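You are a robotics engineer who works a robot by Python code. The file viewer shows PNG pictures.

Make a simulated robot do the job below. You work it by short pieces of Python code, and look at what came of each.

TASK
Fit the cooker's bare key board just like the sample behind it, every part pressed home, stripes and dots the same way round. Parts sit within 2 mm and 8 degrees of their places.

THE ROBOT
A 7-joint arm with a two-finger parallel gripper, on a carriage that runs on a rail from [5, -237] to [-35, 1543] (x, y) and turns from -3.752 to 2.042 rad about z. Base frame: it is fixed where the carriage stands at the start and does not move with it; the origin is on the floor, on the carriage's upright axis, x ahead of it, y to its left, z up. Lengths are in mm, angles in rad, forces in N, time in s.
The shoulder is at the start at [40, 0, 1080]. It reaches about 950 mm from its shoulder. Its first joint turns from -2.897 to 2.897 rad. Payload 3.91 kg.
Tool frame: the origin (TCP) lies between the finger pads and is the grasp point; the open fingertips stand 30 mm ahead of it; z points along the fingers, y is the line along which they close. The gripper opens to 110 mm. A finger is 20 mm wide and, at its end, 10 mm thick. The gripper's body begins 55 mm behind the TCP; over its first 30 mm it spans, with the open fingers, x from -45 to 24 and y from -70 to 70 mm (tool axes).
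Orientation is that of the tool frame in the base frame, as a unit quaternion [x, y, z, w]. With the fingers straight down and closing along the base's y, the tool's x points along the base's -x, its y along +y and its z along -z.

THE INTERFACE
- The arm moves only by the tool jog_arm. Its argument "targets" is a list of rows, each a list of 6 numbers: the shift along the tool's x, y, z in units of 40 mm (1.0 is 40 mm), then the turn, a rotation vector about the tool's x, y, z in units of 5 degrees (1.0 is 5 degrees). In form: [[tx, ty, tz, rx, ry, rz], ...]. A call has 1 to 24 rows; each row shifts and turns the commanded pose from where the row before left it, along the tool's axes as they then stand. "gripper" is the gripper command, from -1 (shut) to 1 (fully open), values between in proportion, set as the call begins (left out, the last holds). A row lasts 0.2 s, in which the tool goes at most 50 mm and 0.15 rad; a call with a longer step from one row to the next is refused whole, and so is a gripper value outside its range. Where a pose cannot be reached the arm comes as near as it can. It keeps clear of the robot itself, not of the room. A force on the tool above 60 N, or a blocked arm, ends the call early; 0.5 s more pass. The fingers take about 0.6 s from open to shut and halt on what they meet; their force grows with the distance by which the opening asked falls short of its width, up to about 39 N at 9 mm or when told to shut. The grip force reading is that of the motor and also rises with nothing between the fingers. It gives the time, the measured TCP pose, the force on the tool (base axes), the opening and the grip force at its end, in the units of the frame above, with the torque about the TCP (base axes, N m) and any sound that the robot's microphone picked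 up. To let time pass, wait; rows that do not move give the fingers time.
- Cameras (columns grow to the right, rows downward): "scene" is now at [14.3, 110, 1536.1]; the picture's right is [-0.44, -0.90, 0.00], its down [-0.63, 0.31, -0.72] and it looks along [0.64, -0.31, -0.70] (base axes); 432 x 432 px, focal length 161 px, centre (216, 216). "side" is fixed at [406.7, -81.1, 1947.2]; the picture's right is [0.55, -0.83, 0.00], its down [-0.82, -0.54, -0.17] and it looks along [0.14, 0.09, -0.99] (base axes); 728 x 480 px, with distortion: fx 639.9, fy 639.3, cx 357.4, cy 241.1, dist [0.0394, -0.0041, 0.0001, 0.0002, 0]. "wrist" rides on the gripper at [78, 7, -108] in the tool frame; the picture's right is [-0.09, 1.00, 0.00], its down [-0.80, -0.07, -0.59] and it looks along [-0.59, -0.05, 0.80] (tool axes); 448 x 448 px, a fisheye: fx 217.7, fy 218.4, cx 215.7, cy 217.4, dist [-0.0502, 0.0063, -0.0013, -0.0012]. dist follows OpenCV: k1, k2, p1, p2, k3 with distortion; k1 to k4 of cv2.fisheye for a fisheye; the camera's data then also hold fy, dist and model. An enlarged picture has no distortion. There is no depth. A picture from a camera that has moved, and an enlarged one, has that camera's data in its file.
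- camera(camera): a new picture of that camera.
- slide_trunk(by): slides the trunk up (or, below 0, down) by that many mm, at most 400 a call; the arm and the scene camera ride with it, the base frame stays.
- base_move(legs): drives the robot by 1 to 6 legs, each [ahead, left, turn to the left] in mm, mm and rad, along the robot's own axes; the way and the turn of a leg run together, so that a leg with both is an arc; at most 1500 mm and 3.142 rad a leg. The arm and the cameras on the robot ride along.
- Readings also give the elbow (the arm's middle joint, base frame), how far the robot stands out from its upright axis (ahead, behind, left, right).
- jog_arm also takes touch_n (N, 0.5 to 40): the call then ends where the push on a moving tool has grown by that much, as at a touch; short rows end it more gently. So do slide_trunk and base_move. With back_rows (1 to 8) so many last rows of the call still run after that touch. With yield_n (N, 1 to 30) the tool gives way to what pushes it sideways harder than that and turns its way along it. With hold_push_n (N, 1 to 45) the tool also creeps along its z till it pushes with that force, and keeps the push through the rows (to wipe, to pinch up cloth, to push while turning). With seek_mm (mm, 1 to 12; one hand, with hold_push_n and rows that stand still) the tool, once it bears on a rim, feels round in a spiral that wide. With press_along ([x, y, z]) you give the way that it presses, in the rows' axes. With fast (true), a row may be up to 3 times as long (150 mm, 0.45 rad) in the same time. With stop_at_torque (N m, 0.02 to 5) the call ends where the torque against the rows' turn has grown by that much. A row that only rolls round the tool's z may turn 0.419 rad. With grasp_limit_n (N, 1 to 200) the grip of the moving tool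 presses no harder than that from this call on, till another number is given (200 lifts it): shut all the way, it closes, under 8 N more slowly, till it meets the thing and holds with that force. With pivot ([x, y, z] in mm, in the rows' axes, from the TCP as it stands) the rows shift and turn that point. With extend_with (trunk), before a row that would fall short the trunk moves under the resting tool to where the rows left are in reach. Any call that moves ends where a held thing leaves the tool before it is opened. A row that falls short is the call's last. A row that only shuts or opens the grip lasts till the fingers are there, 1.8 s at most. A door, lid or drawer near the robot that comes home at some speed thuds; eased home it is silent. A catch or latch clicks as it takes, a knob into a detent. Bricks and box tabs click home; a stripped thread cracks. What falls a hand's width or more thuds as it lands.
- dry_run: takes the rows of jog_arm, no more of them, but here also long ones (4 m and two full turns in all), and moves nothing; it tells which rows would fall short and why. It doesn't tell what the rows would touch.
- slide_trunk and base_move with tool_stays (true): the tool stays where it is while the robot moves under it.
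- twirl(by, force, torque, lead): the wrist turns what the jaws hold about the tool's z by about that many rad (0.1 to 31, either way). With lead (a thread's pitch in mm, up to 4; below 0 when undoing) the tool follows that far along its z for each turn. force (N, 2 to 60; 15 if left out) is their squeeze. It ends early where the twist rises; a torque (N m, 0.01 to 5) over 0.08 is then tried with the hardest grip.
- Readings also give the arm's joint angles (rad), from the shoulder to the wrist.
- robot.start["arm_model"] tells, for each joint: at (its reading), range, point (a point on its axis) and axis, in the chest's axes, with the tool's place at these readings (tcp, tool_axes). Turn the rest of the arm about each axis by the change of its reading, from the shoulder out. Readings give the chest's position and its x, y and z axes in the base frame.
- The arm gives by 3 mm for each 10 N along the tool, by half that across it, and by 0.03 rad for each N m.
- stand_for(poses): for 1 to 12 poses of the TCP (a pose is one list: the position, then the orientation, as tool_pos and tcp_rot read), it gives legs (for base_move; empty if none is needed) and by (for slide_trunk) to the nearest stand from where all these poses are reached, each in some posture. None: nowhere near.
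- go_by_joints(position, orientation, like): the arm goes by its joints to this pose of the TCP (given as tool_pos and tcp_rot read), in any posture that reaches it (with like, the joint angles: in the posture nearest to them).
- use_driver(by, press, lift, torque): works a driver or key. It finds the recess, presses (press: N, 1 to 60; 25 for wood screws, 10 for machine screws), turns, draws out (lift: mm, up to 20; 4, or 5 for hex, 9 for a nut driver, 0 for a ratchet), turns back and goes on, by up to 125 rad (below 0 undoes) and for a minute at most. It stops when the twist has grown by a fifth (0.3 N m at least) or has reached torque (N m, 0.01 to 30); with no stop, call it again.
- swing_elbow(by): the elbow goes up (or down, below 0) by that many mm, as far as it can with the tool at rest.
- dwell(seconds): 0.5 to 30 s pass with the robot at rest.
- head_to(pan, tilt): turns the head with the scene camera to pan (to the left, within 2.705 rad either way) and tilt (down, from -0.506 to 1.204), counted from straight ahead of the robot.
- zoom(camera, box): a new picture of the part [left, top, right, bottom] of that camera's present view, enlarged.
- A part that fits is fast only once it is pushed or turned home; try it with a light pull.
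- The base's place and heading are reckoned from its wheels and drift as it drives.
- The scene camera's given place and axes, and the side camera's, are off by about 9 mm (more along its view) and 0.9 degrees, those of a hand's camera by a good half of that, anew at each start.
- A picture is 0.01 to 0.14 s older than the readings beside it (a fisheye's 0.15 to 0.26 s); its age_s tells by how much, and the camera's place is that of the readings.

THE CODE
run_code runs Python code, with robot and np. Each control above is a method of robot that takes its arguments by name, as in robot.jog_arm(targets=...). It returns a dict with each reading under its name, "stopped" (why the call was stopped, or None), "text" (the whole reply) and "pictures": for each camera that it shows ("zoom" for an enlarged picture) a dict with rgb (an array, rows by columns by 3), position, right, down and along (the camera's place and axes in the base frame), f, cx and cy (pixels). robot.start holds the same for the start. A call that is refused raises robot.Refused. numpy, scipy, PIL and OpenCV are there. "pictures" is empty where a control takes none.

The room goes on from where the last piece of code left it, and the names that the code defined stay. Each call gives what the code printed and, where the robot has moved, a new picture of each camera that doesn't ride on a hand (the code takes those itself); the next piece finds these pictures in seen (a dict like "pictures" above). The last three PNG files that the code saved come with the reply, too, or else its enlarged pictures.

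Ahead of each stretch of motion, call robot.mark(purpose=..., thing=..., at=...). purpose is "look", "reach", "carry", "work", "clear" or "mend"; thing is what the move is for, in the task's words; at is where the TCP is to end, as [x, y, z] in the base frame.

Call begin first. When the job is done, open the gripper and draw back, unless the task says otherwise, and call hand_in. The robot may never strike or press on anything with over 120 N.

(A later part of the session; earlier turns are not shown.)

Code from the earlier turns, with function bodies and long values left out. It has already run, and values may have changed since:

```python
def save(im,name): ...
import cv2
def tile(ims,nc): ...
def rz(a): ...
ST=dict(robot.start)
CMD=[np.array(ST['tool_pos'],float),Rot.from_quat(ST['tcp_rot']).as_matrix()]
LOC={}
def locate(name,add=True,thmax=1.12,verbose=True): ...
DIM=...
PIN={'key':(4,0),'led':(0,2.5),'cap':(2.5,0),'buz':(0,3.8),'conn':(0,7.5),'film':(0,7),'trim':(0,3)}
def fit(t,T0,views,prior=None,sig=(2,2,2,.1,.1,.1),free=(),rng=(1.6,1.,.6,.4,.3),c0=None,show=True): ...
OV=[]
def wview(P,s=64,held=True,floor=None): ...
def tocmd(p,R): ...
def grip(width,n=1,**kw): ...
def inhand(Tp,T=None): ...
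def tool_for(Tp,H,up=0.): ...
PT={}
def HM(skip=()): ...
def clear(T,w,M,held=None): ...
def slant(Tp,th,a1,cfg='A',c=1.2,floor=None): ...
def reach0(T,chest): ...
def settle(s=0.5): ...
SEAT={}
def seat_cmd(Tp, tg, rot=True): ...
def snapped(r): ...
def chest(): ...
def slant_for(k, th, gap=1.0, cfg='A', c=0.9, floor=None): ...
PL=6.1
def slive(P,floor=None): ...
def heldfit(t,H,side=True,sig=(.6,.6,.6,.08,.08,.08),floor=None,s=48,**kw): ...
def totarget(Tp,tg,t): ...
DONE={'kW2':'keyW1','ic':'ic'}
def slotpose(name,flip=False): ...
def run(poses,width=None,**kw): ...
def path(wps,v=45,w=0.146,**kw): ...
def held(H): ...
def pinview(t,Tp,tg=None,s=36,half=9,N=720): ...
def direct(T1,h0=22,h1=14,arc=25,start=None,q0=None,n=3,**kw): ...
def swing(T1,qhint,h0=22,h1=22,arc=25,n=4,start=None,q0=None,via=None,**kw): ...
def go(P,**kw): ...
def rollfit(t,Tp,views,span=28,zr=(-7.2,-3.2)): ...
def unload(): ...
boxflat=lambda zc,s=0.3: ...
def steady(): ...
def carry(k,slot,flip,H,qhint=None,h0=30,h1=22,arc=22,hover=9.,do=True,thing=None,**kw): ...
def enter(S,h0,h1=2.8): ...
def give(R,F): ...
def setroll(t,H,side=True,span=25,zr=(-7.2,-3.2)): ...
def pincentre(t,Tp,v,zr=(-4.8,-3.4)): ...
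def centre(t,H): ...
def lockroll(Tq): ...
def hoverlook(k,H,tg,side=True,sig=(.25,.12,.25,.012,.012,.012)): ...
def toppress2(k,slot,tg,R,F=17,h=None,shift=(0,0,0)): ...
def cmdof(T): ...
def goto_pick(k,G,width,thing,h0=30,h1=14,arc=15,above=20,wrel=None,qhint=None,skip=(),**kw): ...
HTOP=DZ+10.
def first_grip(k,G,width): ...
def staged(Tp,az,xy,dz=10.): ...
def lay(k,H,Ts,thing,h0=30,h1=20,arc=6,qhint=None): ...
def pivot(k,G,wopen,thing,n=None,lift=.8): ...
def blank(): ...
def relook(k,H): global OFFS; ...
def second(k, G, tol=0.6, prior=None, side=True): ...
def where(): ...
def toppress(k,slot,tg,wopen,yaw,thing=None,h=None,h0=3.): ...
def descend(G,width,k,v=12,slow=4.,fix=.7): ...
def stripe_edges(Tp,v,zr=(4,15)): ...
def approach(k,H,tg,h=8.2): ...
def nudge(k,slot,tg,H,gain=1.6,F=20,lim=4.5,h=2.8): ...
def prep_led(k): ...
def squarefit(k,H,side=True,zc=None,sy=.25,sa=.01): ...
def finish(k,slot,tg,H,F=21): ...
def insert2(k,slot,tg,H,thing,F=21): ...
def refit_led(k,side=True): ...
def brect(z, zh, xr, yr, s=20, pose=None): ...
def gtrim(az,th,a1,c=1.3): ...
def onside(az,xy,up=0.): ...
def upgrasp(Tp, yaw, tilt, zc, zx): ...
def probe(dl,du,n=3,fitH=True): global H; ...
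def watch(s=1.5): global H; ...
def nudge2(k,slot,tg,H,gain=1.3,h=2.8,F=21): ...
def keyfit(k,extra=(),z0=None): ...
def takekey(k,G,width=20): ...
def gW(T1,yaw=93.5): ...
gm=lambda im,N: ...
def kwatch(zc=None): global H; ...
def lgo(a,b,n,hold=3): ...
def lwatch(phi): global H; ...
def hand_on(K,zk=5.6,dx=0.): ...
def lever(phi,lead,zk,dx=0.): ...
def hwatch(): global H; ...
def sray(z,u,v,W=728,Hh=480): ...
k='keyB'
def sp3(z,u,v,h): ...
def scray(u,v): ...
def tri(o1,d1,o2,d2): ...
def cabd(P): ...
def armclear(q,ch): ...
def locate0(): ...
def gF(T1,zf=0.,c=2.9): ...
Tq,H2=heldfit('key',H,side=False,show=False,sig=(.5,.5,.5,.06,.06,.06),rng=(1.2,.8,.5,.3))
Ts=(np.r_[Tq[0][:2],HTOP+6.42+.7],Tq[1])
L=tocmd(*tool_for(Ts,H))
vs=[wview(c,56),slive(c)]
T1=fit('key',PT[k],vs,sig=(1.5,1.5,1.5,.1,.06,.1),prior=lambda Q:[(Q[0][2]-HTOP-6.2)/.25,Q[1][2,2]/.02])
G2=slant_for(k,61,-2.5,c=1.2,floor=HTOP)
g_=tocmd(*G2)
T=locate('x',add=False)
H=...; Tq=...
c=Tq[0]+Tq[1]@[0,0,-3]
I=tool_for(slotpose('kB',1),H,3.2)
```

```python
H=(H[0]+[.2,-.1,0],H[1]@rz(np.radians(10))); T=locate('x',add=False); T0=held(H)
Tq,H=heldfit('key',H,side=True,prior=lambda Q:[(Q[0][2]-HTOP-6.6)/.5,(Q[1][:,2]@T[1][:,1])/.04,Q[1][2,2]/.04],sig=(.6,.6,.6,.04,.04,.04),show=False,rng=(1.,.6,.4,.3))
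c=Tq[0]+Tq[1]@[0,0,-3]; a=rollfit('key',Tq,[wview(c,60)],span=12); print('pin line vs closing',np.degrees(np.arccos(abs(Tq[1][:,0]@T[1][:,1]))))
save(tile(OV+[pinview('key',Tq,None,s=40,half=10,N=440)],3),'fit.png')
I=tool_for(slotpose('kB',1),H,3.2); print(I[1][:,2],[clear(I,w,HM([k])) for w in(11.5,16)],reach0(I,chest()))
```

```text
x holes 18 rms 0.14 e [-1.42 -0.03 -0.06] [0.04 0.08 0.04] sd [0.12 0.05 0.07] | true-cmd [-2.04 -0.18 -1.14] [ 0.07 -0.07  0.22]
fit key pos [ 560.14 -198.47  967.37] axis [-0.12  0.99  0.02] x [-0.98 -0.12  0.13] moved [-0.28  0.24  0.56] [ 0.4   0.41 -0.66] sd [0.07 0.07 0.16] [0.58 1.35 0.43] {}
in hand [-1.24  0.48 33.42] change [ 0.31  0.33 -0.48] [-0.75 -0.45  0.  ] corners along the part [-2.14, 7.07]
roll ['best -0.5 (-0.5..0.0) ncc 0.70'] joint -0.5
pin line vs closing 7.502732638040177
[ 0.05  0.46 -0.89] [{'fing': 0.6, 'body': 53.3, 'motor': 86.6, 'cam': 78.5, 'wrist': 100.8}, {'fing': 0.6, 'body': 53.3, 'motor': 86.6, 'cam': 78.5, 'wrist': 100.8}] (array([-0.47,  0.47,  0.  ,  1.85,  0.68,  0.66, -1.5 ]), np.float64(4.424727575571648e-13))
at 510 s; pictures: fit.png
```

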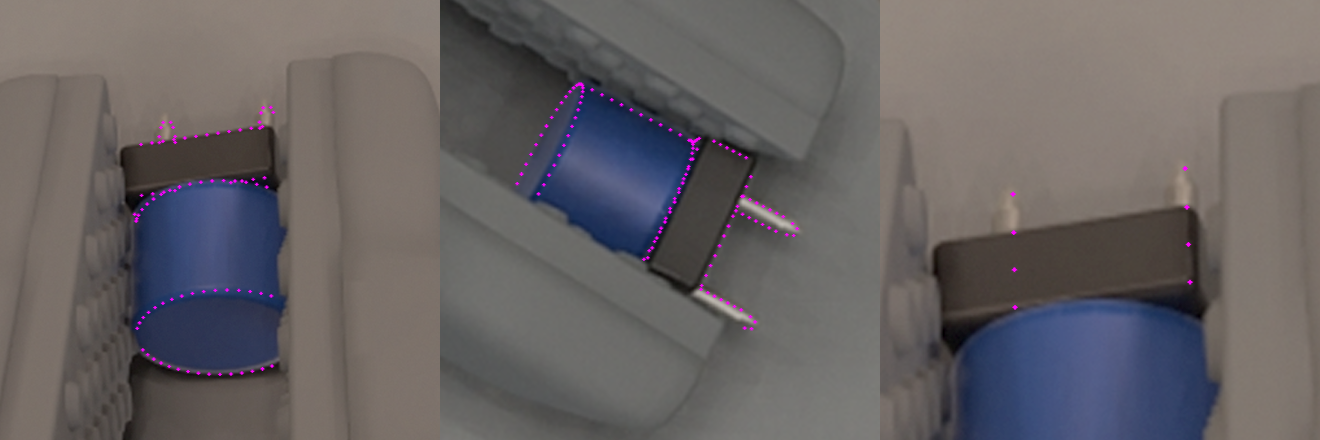

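```python
import inspect
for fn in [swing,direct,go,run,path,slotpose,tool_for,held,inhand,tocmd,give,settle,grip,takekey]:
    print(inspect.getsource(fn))
print(held(H), LOC['T'], CMD, ST['gripper_width'])
H=(H[0]+[0,-.15,0],H[1])
tg=carry(k,'kB',1,H,qhint=[-0.47,0.47,0,1.85,0.68,0.66,-1.5],thing='blue key',hover=11,v=30,do=False)
print(tg, tool_for(tg,H))
```

```text
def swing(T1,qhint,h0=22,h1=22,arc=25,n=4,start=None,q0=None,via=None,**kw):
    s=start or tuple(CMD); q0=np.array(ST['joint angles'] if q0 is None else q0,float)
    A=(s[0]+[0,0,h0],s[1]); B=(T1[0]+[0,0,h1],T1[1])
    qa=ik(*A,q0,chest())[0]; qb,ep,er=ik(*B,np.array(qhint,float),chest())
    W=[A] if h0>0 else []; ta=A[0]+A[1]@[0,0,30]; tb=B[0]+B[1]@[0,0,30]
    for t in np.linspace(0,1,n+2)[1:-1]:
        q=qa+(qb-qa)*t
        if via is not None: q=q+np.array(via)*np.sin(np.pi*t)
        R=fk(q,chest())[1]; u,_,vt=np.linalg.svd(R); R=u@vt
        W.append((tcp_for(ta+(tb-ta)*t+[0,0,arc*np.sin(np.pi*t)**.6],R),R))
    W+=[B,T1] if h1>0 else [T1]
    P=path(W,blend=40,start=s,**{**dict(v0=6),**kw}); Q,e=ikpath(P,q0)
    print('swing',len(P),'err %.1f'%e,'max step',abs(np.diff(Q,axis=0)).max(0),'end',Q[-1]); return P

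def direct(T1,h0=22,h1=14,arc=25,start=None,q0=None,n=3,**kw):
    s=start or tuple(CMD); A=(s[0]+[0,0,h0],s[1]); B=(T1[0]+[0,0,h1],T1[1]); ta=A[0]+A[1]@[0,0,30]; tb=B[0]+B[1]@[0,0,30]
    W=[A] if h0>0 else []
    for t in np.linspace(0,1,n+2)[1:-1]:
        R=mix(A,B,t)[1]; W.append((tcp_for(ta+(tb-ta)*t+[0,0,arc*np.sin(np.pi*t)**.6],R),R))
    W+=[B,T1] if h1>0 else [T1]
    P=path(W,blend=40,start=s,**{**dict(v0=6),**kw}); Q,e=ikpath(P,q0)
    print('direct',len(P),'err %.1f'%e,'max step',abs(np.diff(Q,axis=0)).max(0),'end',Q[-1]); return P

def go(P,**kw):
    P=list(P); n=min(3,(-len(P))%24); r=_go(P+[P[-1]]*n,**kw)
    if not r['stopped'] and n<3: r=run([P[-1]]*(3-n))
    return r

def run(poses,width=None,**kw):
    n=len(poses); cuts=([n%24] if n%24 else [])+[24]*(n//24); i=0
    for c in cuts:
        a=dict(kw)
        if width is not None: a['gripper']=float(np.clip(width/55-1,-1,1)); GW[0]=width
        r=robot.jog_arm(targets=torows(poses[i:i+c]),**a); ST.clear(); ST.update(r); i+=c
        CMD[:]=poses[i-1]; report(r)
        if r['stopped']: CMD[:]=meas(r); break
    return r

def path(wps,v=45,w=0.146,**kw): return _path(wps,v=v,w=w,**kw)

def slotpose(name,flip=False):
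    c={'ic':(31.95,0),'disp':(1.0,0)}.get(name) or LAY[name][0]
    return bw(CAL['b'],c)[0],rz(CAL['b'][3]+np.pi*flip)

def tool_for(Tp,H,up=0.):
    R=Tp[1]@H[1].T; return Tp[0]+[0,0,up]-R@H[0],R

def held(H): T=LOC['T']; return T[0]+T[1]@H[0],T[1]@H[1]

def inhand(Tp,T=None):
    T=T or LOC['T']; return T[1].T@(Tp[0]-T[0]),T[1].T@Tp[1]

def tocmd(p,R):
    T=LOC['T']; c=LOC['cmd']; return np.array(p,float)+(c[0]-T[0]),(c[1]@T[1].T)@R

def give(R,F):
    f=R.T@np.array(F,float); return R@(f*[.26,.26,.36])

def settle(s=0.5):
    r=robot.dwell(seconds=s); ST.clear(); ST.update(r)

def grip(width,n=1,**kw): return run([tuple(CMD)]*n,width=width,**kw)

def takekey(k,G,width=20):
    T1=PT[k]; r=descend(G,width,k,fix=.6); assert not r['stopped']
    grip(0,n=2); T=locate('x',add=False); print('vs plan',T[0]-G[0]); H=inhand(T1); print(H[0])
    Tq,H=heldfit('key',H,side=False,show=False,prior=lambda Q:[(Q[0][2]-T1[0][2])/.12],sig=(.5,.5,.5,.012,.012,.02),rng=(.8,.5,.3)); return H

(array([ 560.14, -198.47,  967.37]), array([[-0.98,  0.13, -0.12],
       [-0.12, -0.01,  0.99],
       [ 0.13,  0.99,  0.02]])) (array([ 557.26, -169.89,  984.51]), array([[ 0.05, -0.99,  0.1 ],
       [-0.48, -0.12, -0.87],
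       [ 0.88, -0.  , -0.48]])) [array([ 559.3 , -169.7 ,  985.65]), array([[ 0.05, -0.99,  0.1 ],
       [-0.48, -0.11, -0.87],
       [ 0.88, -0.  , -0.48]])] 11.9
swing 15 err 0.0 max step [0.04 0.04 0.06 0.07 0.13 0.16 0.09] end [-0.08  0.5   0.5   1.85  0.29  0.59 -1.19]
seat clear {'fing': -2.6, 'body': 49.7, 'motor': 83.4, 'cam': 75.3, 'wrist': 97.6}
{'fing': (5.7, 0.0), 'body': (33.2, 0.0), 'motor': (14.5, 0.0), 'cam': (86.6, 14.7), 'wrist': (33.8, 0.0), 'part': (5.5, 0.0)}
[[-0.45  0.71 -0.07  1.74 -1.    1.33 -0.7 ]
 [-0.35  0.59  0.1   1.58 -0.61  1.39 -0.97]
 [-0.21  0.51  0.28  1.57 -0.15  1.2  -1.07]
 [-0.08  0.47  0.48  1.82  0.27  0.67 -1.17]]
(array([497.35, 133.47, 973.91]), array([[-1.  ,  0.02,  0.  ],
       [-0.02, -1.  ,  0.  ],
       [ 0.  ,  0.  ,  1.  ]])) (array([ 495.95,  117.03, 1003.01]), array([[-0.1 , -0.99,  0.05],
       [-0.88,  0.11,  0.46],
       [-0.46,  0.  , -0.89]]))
at 510 s; pictures: none, as the robot has not moved
```

```python
tg=carry(k,'kB',1,H,qhint=[-0.47,0.47,0,1.85,0.68,0.66,-1.5],thing='blue key',hover=11,v=30)
print(ST['gripper_width'],ST['stopped'])
Tq,H2=hoverlook(k,H,tg,side=False); print(H2[0],H[0])
```

```text
swing 15 err 0.0 max step [0.04 0.04 0.06 0.07 0.13 0.16 0.09] end [-0.08  0.5   0.5   1.85  0.29  0.59 -1.19]
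seat clear {'fing': -2.6, 'body': 49.7, 'motor': 83.4, 'cam': 75.3, 'wrist': 97.6}
rows 18 clear {'fing': (5.7, 0.0), 'body': (33.2, 0.0), 'motor': (14.5, 0.0), 'cam': (86.6, 14.7), 'wrist': (33.8, 0.0), 'part': (5.5, 0.0)}
t 513.8 d_cmd [-1.1 -0.2 -0.7] F [0.3, -0.2, 0.2] w 11.6 q [-0.07  0.5   0.5   1.85  0.3   0.59 -1.2 ]  mean force: [-0.15, -0.26, -0.1]
11.6 None
x holes 6 rms 0.07 e [-0.68 -0.23 -0.68] [-0.2  -0.01 -0.03] sd [0.26 0.06 0.16] | true-cmd [-2.52 -0.76  0.3 ] [ 0.22  0.19 -0.27]
as gripped: tips to target [[2.16, 0.75, -11.65], [2.16, 0.71, -11.67]] turn [-0.22 -0.19  0.27]
fit key pos [495.23 132.71 985.56] axis [ 0. -0.  1.] x [-1.   -0.02  0.  ] moved [ 0.02 -0.   -0.01] [ 0.02  0.01 -0.  ] sd [0.09 0.21 0.13] [0.54 0.47 0.11] {}
in hand [-1.23  0.32 33.44] change [ 0.01 -0.02  0.01] [-0.01 -0.01  0.01] corners along the part [-2.12, 7.09]
tips to target [[2.15, 0.75, -11.63], [2.15, 0.71, -11.66]] turn [-0.24 -0.2   0.27]
[-1.23  0.32 33.44] [-1.24  0.33 33.42]
at 514 s; pictures: scene, side, a.png
```

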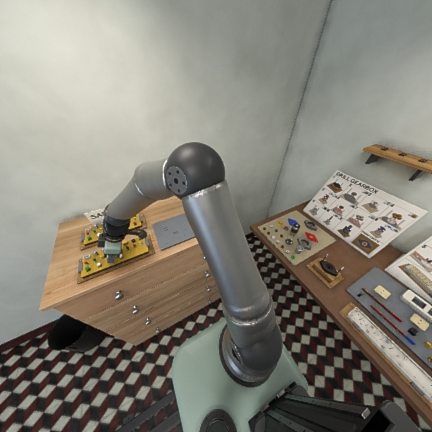

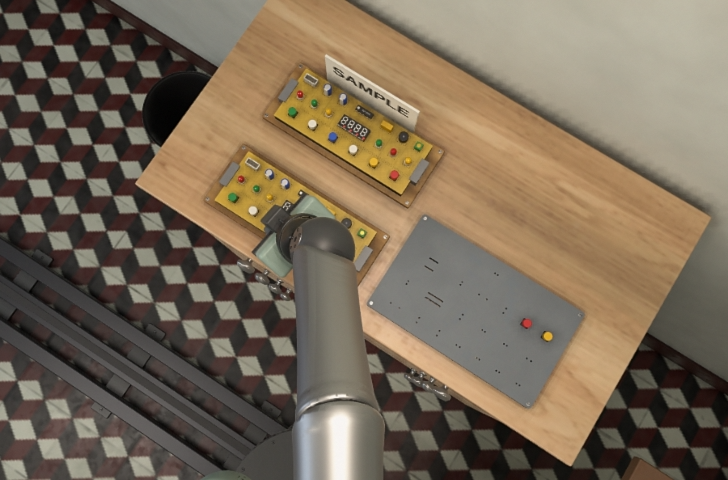

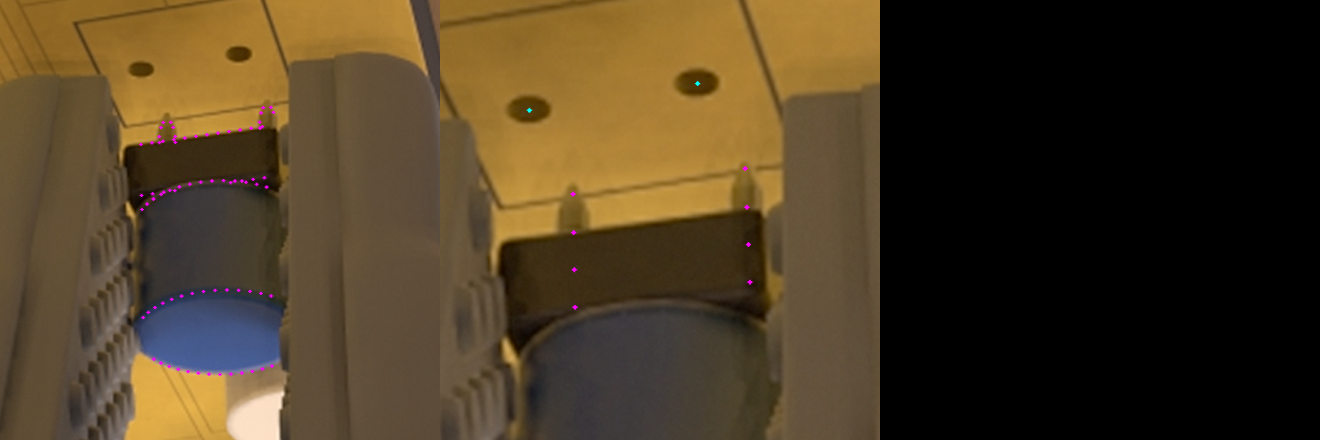

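```python
H=H2
Tp=approach(k,H,tg)
save(pinview('key',Tp,tg,s=40,half=12,N=640),'a.png')
```

```text
t 515.2 d_cmd [-1.5 -0.6 -0.9] F [0.5, 0.5, 0.0] w 11.6 q [-0.08  0.51  0.5   1.84  0.29  0.58 -1.21]  mean force: [-0.38, -0.29, 0.12]
x holes 6 rms 0.06 e [-0.43  0.07 -0.58] [-0.07 -0.02 -0.02] sd [0.24 0.06 0.14] | true-cmd [-2.03 -1.14 -0.24] [ 0.27 -0.07  0.  ]
tips to target [[-0.57, 0.32, -7.69], [-0.57, 0.36, -7.66]] turn [-0.04  0.26 -0.28]
at 515 s; pictures: scene, side, a.png
```

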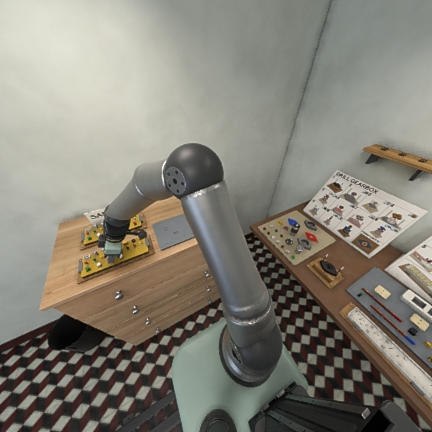

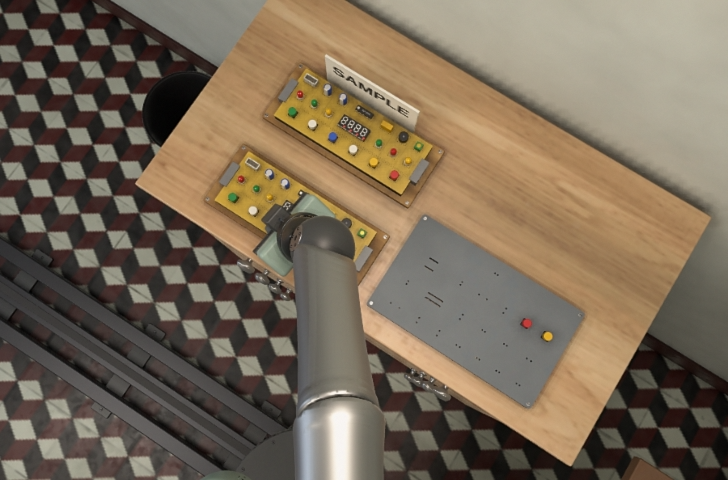

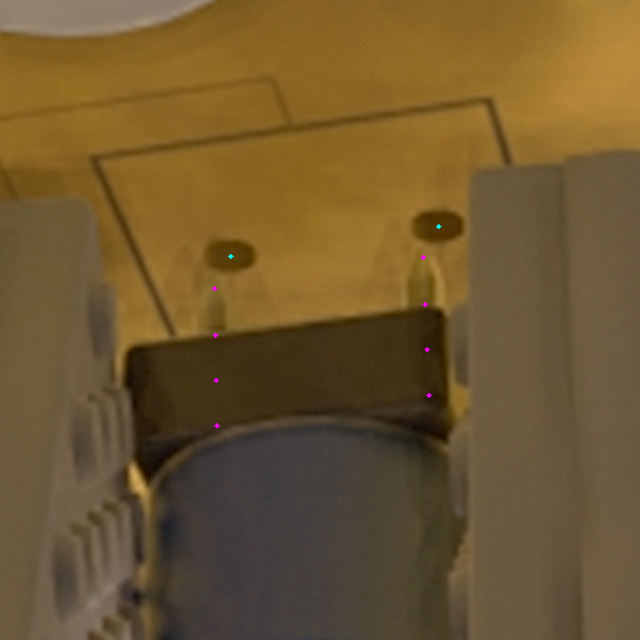

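```python
Tp=held(H); S=seat_cmd(Tp,tg)
robot.mark(purpose='work',thing='set the blue key into its holes',at=list(map(float,S[0]+[0,0,3])))
r=enter(S,Tp[0][2]-tg[0][2],h1=3.0); locate('x',add=False); Tq=held(H); totarget(Tq,tg,'key')
save(pinview('key',Tq,tg,s=40,half=12,N=640),'a.png')
```

```text
t 516.9 d_cmd [-0.9  0.7  1.6] F [0.8, 0.7, 2.3] w 11.6 q [-0.09  0.51  0.49  1.84  0.29  0.58 -1.19]  mean force: [0.15, 0.04, 2.28]
x holes 5 rms 0.19 e [-0.12  0.72  0.89] [-0.3  -0.03 -0.07] sd [0.26 0.07 0.16] | true-cmd [-2.38 -0.52  1.95] [-0.15 -0.14 -0.17]
tips to target [[0.25, -0.34, -5.08], [0.26, -0.36, -5.07]] turn [0.42 0.08 0.18]
at 517 s; pictures: scene, side, a.png
```

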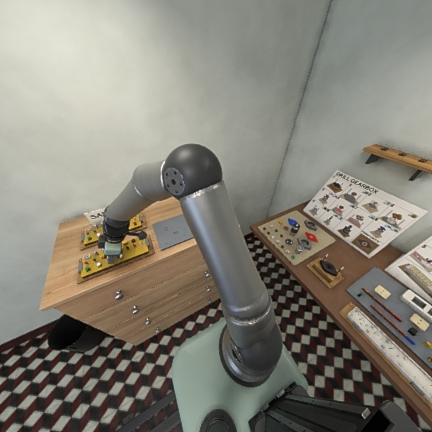

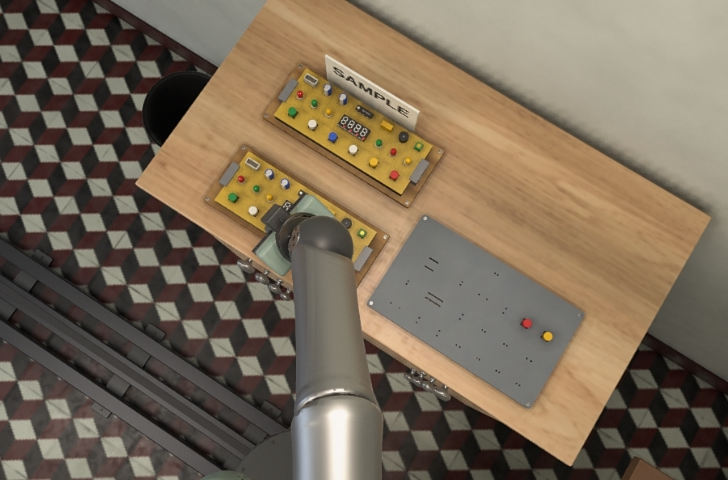

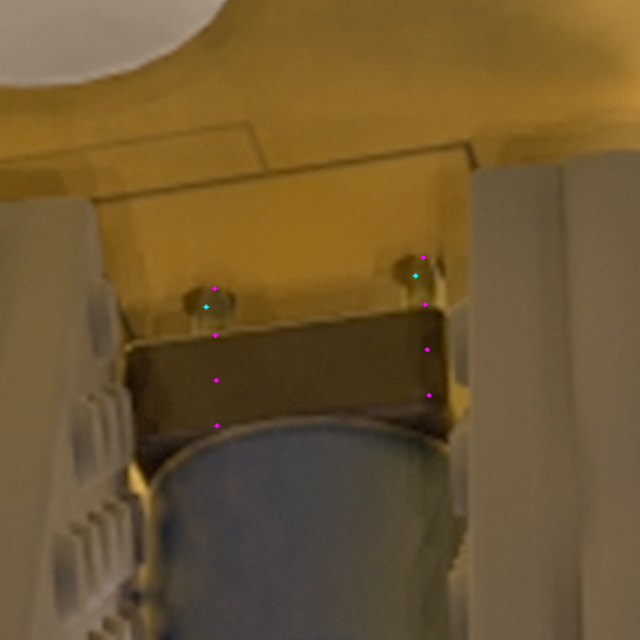

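```python
S=SEAT['S']; S=(S[0]+[.2,-.3,0],S[1]); SEAT['S']=S
r=run([(S[0]+[0,0,z],S[1]) for z in(2.2,1.5,1.2,1.2,1.2)]); locate('x',add=False); Tq=held(H); totarget(Tq,tg,'key')
save(pinview('key',Tq,tg,s=40,half=12,N=640),'a.png')
```

```text
t 518.0 d_cmd [-1.4 -0.1  1.8] F [-0.6, 0.3, 4.7] w 11.6 q [-0.09  0.52  0.49  1.85  0.29  0.57 -1.19]  mean force: [0.65, -0.1, 4.65]
x holes 4 rms 0.02 e [-0.46 -0.24 -0.11] [-0.01  0.03  0.  ] sd [0.27 0.23 0.23] | true-cmd [-2.52 -0.38  2.53] [ 0.12 -0.14 -0.18]
tips to target [[0.19, -0.35, -3.94], [0.19, -0.38, -3.93]] turn [0.14 0.07 0.18]
at 518 s; pictures: scene, side, a.png
```

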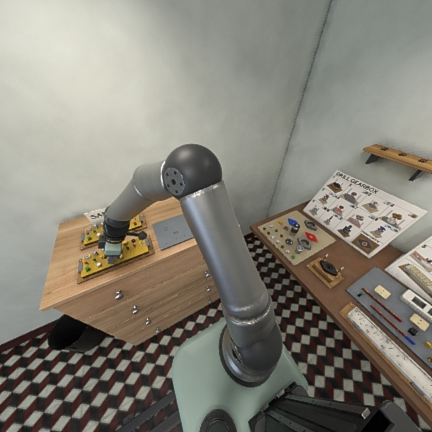

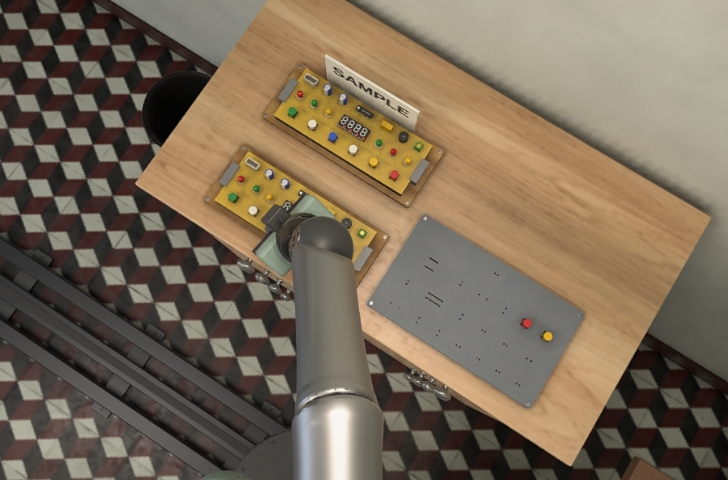

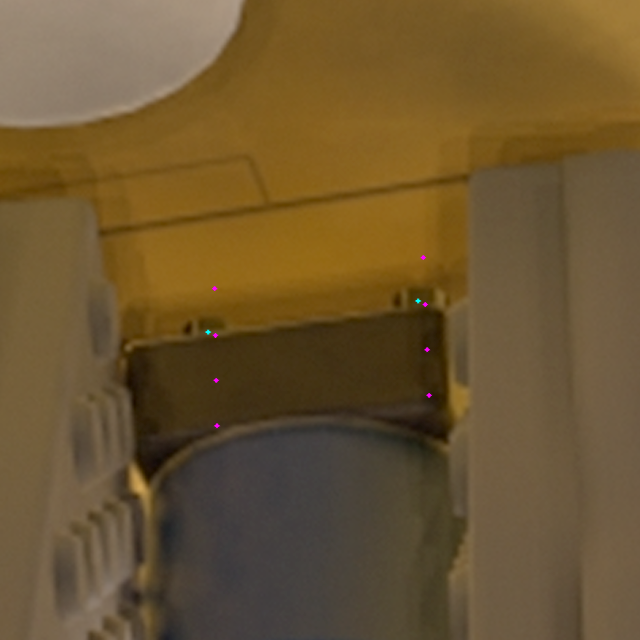

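```python
r=run([(S[0]+[0,0,z],S[1]) for z in(.3,-.5,-.5,-.5)]); locate('x',add=False); Tq=held(H); totarget(Tq,tg,'key')
save(pinview('key',Tq,tg,s=40,half=12,N=640),'a.png')
print(DIM['key'],PIN['key'],PL)
```

```text
t 518.9 d_cmd [-1.5  0.   3. ] F [-0.7, -0.5, 5.7] w 11.6 q [-0.09  0.52  0.49  1.85  0.29  0.57 -1.19]  mean force: [-0.19, 0.01, 5.47]
x holes 4 rms 0.05 e [-0.16  0.26  0.31] [ 0.04 -0.02 -0.06] sd [0.26 0.23 0.23] | true-cmd [-2.37 -0.38  3.35] [ 0.22 -0.16 -0.19]
tips to target [[0.03, -0.4, -3.09], [0.03, -0.43, -3.08]] turn [0.05 0.09 0.19]
{'b': 5.8, 'hb': 4.5, 'r': 6.42, 'h': 13.75} (4, 0) 6.1
at 519 s; pictures: scene, side, a.png
```

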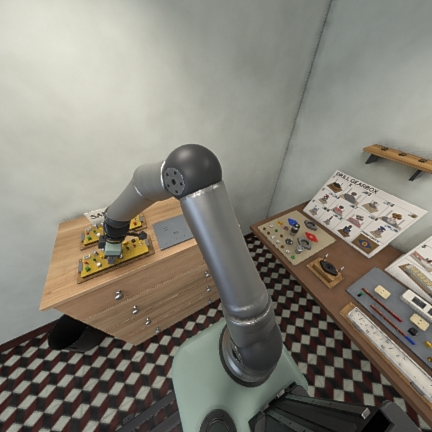

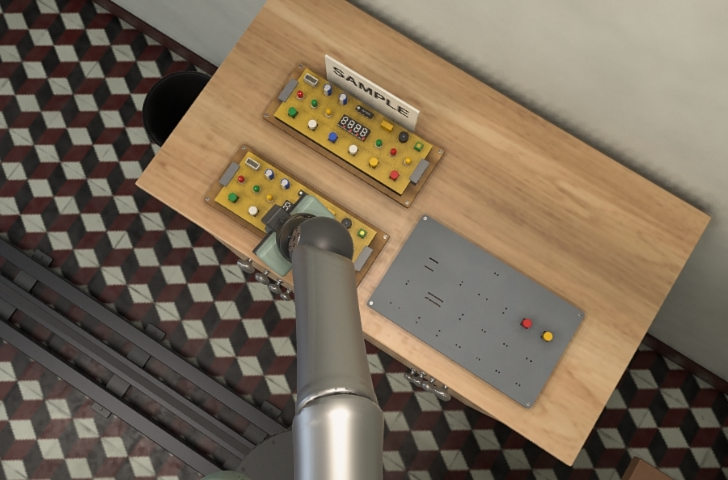

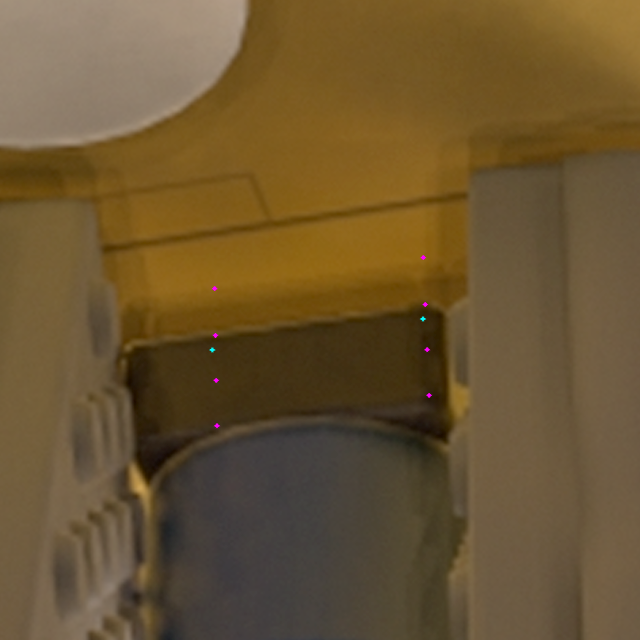

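```python
Tk=held(H)
robot.mark(purpose='reach',thing='blue key, a higher grip for the press',at=list(map(float,LOC['T'][0]+[0,0,3.4])))
run([(S[0]+[0,0,z],S[1]) for z in(1.5,2.6)])
run([(S[0]+[0,0,z],S[1]) for z in(2.8,3.2,5.0,6.5,6.5)],width=19)
T=locate('x',add=False); print(inhand(Tk)[0], 'rise', T[0][2]-(Tk[0]-T[1]@H[0])[2])
save(pinview('key',Tk,tg,s=40,half=14,N=640),'a.png')
```

```text
t 519.5 d_cmd [-1.5  0.1 -0.1] F [1.8, 2.8, -0.2] w 11.6 q [-0.09  0.52  0.49  1.85  0.29  0.57 -1.19]  
t 520.9 d_cmd [-1.9 -1.3 -1.5] F [0.0, -0.5, -0.8] w 18.7 q [-0.08  0.51  0.49  1.84  0.29  0.59 -1.19]  
x holes 4 rms 0.03 e [-0.67 -0.45  0.14] [-0.01  0.01  0.02] sd [0.27 0.23 0.23] | true-cmd [-2.95 -1.39 -0.2 ] [ 0.32  0.35 -0.22]
[-0.57 -0.43 36.99] rise 3.4683765171012055
at 521 s; pictures: scene, side, a.png
```

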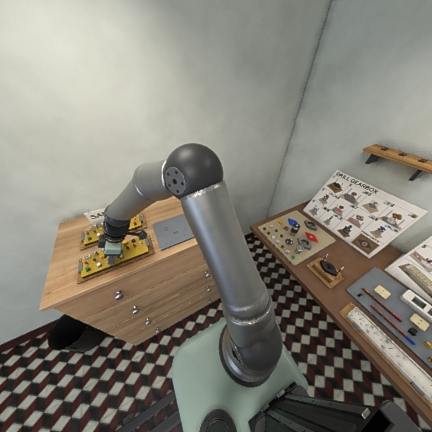

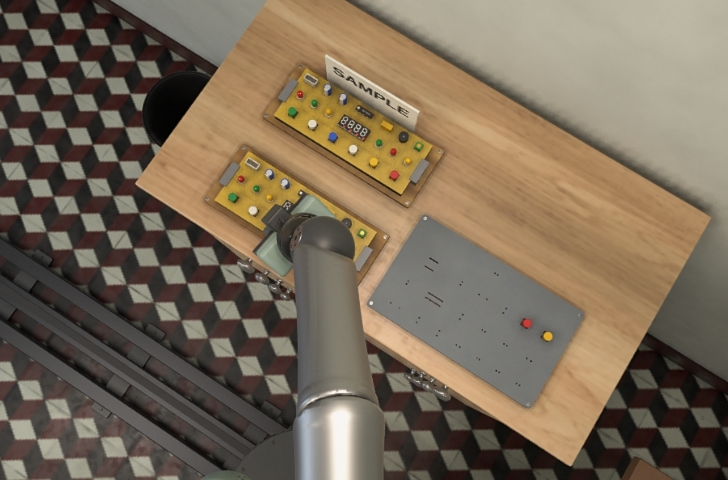

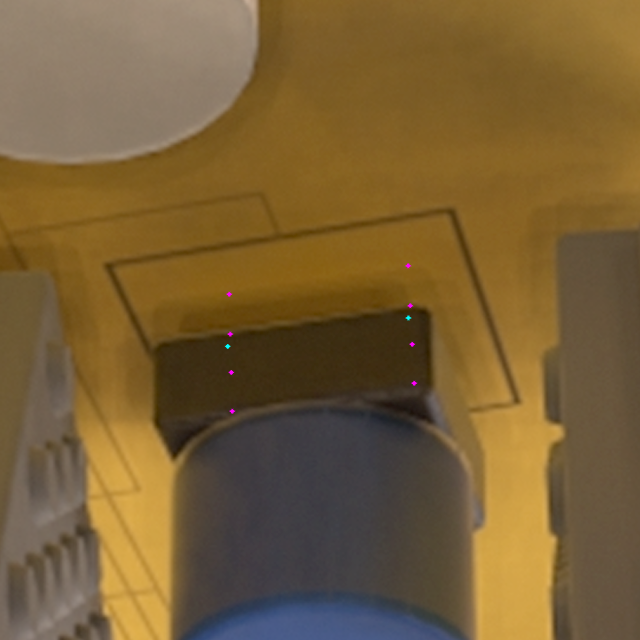

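```python
c=(CMD[0]+[.6,0,0],CMD[1])
run([c,c],width=0)
T=locate('x',add=False); H=inhand(Tk); print(H[0])
S=seat_cmd(held(H),tg,rot=False); SEAT['S']=S
robot.mark(purpose='work',thing='press the blue key home',at=list(map(float,S[0])))
ok=finish(k,'kB',tg,H); print(ok)
```

```text
t 521.7 d_cmd [-2.6 -1.2 -1.3] F [-0.9, -2.4, 0.6] w 11.1 q [-0.08  0.51  0.49  1.84  0.29  0.59 -1.19]  
x holes 4 rms 0.02 e [ 0.21  0.58 -0.59] [-0.02 -0.01  0.07] sd [0.27 0.24 0.23] | true-cmd [-3.56 -1.22 -0.02] [ 0.14  0.48 -0.15]
[-0.45 -0.54 37.07]
t 522.8 d_cmd [-1.8 -1.3  6.2] F [-3.4, -5.5, 15.1] w 11.1 q [-0.08  0.52  0.5   1.84  0.29  0.58 -1.2 ]  heard: snap
t 524.5 d_cmd [-2.1 -0.6  0.5] F [-1.5, -1.4, 0.5] w 11.1 q [-0.08  0.51  0.49  1.84  0.29  0.59 -1.19]  mean force: [-0.51, -0.39, 0.07]
x holes 4 rms 0.03 e [ 0.22  0.51 -1.54] [-0.05  0.    0.07] sd [0.27 0.24 0.24] | true-cmd [-2.9  -0.64  0.34] [ 0.13  0.4  -0.2 ]
tips to target [[-0.72, -0.38, -1.93], [-0.72, -0.41, -1.9]] turn [0.07 0.17 0.24]
True
at 524 s; pictures: scene, side, a.png
```

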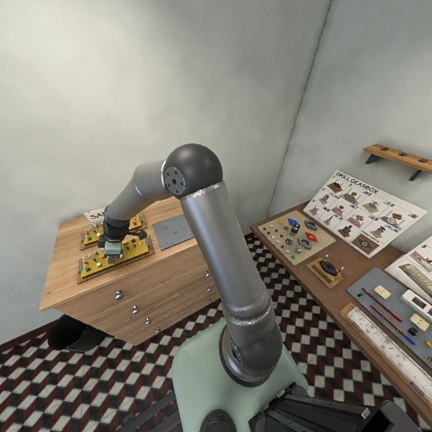

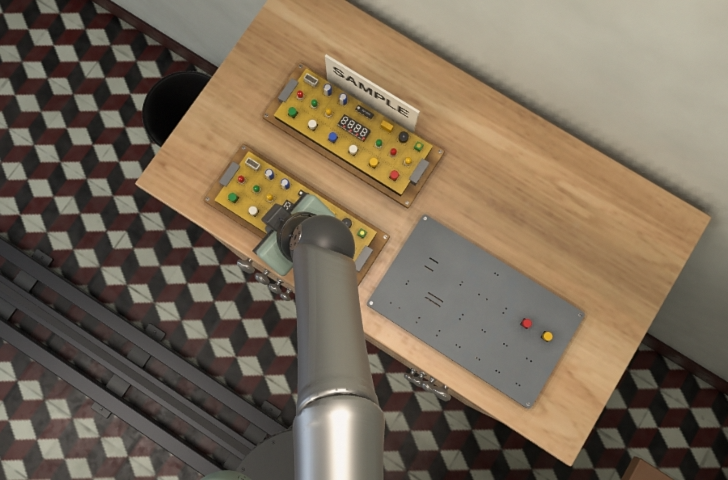

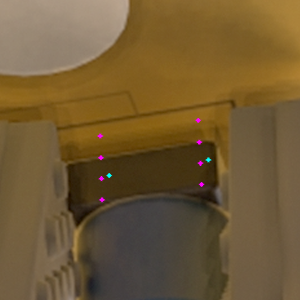

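```python
print(ST['text'])
im1=pinview('key',held(H),tg,s=40,half=16,N=640)
im2=pinview('key',tg,tg,s=40,half=16,N=640)
save(np.hstack([im1,im2]),'a.png')
```

```text
clock: 524.5
tool_pos: [496.7, 116.7, 1008.7]
tcp_rot: [-0.648, 0.725, 0.16, 0.172]
ft_force: [-1.5, -1.4, 0.5]
mean force: [-0.51, -0.39, 0.07]
torque: [-0.08, 0.01, 0.01]
gripper_width: 11.1
finger_force: 39.0
joint angles: [-0.082, 0.511, 0.492, 1.841, 0.286, 0.59, -1.189]
elbow: [255.7, -165.5, 1397.6]
joints allow a turn about the tool's z of: [4.712, -2.967]
trunk travel left (down, up): [-528.0, 62.0]
robot x, y, heading: [2.2, -200.8, -0.003]
stands out: [548.0, 209.0, 1955.0, 250.0]
chest position: [5.6, -200.3, 1083.0]
chest axes: [[1.0, -0.0001, -0.0002], [0.0001, 1.0, -0.0001], [0.0002, 0.0001, 1.0]]
head pan, tilt: [-0.456, 0.773]
at 524 s; pictures: a.png
```

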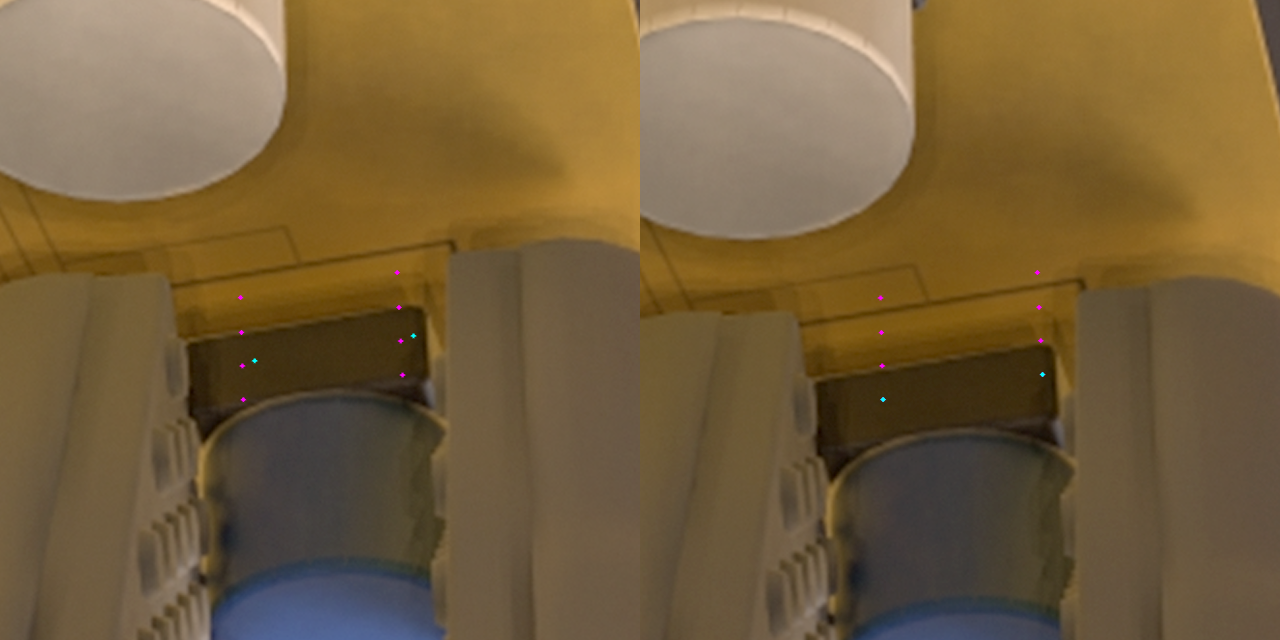

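```python
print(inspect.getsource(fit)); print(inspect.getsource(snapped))
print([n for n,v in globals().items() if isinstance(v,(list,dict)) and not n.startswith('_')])
print(DONE)
w=robot.camera(camera='wrist')['pictures']['wrist']['rgb']
z=robot.zoom(camera='wrist',box=[130,40,330,240])['pictures']['zoom']['rgb']
save(np.hstack([cv2.resize(w,(800,800),interpolation=cv2.INTER_CUBIC),cv2.resize(z,(800,800),interpolation=cv2.INTER_CUBIC)]),'a.png')
```

```text
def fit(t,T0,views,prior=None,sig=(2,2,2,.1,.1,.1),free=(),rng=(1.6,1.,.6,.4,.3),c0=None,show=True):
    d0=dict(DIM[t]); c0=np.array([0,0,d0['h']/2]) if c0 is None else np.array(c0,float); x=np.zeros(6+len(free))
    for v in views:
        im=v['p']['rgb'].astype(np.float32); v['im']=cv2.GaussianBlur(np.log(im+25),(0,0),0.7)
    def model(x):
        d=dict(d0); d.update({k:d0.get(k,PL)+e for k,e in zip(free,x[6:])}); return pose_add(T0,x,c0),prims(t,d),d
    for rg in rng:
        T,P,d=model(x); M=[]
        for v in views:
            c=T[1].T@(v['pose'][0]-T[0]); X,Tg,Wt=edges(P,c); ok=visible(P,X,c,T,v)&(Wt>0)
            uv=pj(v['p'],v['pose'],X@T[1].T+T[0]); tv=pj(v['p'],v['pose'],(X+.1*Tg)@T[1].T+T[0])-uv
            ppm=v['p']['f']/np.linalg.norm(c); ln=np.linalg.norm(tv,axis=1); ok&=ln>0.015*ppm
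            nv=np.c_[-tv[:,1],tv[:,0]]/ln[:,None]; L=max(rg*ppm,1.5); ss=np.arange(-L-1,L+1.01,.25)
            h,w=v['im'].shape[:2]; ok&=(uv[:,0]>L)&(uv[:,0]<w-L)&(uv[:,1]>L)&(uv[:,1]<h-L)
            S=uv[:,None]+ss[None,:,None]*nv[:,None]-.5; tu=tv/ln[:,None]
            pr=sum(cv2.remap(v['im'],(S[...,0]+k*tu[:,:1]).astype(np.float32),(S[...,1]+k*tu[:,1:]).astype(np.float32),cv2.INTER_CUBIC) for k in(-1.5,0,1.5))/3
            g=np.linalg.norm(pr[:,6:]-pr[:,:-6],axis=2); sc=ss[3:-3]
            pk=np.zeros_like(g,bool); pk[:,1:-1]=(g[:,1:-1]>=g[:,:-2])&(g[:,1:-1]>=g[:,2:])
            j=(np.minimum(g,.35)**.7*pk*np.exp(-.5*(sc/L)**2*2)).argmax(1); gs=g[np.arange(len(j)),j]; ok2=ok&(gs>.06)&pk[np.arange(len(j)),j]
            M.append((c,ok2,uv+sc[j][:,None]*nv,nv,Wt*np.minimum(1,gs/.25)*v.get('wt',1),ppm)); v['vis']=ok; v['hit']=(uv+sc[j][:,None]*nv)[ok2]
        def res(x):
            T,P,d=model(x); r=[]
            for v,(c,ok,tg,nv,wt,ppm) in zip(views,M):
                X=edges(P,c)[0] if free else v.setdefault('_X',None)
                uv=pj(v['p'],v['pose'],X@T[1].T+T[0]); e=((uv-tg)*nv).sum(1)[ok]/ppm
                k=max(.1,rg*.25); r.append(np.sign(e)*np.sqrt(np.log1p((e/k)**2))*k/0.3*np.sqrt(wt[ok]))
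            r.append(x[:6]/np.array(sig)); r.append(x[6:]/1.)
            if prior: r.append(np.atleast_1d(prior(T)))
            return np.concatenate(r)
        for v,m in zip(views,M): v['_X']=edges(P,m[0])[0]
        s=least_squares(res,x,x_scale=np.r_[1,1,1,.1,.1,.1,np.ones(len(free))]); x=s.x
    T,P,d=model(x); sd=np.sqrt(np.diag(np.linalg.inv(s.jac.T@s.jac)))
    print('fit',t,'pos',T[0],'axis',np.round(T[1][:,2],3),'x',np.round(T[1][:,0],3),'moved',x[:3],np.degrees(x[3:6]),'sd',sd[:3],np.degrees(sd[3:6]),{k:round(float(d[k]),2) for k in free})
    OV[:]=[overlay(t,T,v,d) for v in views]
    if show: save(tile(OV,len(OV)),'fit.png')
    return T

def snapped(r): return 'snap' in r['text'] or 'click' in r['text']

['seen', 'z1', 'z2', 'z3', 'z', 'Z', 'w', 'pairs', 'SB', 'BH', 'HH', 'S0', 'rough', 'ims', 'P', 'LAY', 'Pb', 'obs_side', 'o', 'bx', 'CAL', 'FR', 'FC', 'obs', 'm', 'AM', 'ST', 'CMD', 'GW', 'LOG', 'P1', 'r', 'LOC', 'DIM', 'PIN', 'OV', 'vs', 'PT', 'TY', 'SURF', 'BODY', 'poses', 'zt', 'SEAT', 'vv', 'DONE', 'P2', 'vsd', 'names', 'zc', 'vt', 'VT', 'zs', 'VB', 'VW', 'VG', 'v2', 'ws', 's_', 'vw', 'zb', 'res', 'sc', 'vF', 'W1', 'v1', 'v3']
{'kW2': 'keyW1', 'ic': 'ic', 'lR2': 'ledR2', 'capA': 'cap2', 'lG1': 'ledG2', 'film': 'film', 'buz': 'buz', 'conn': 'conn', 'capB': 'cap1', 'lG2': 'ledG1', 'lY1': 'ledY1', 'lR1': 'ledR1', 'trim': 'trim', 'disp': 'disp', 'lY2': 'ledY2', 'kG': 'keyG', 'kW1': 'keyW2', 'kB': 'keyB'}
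at 524 s; pictures: a.png
```

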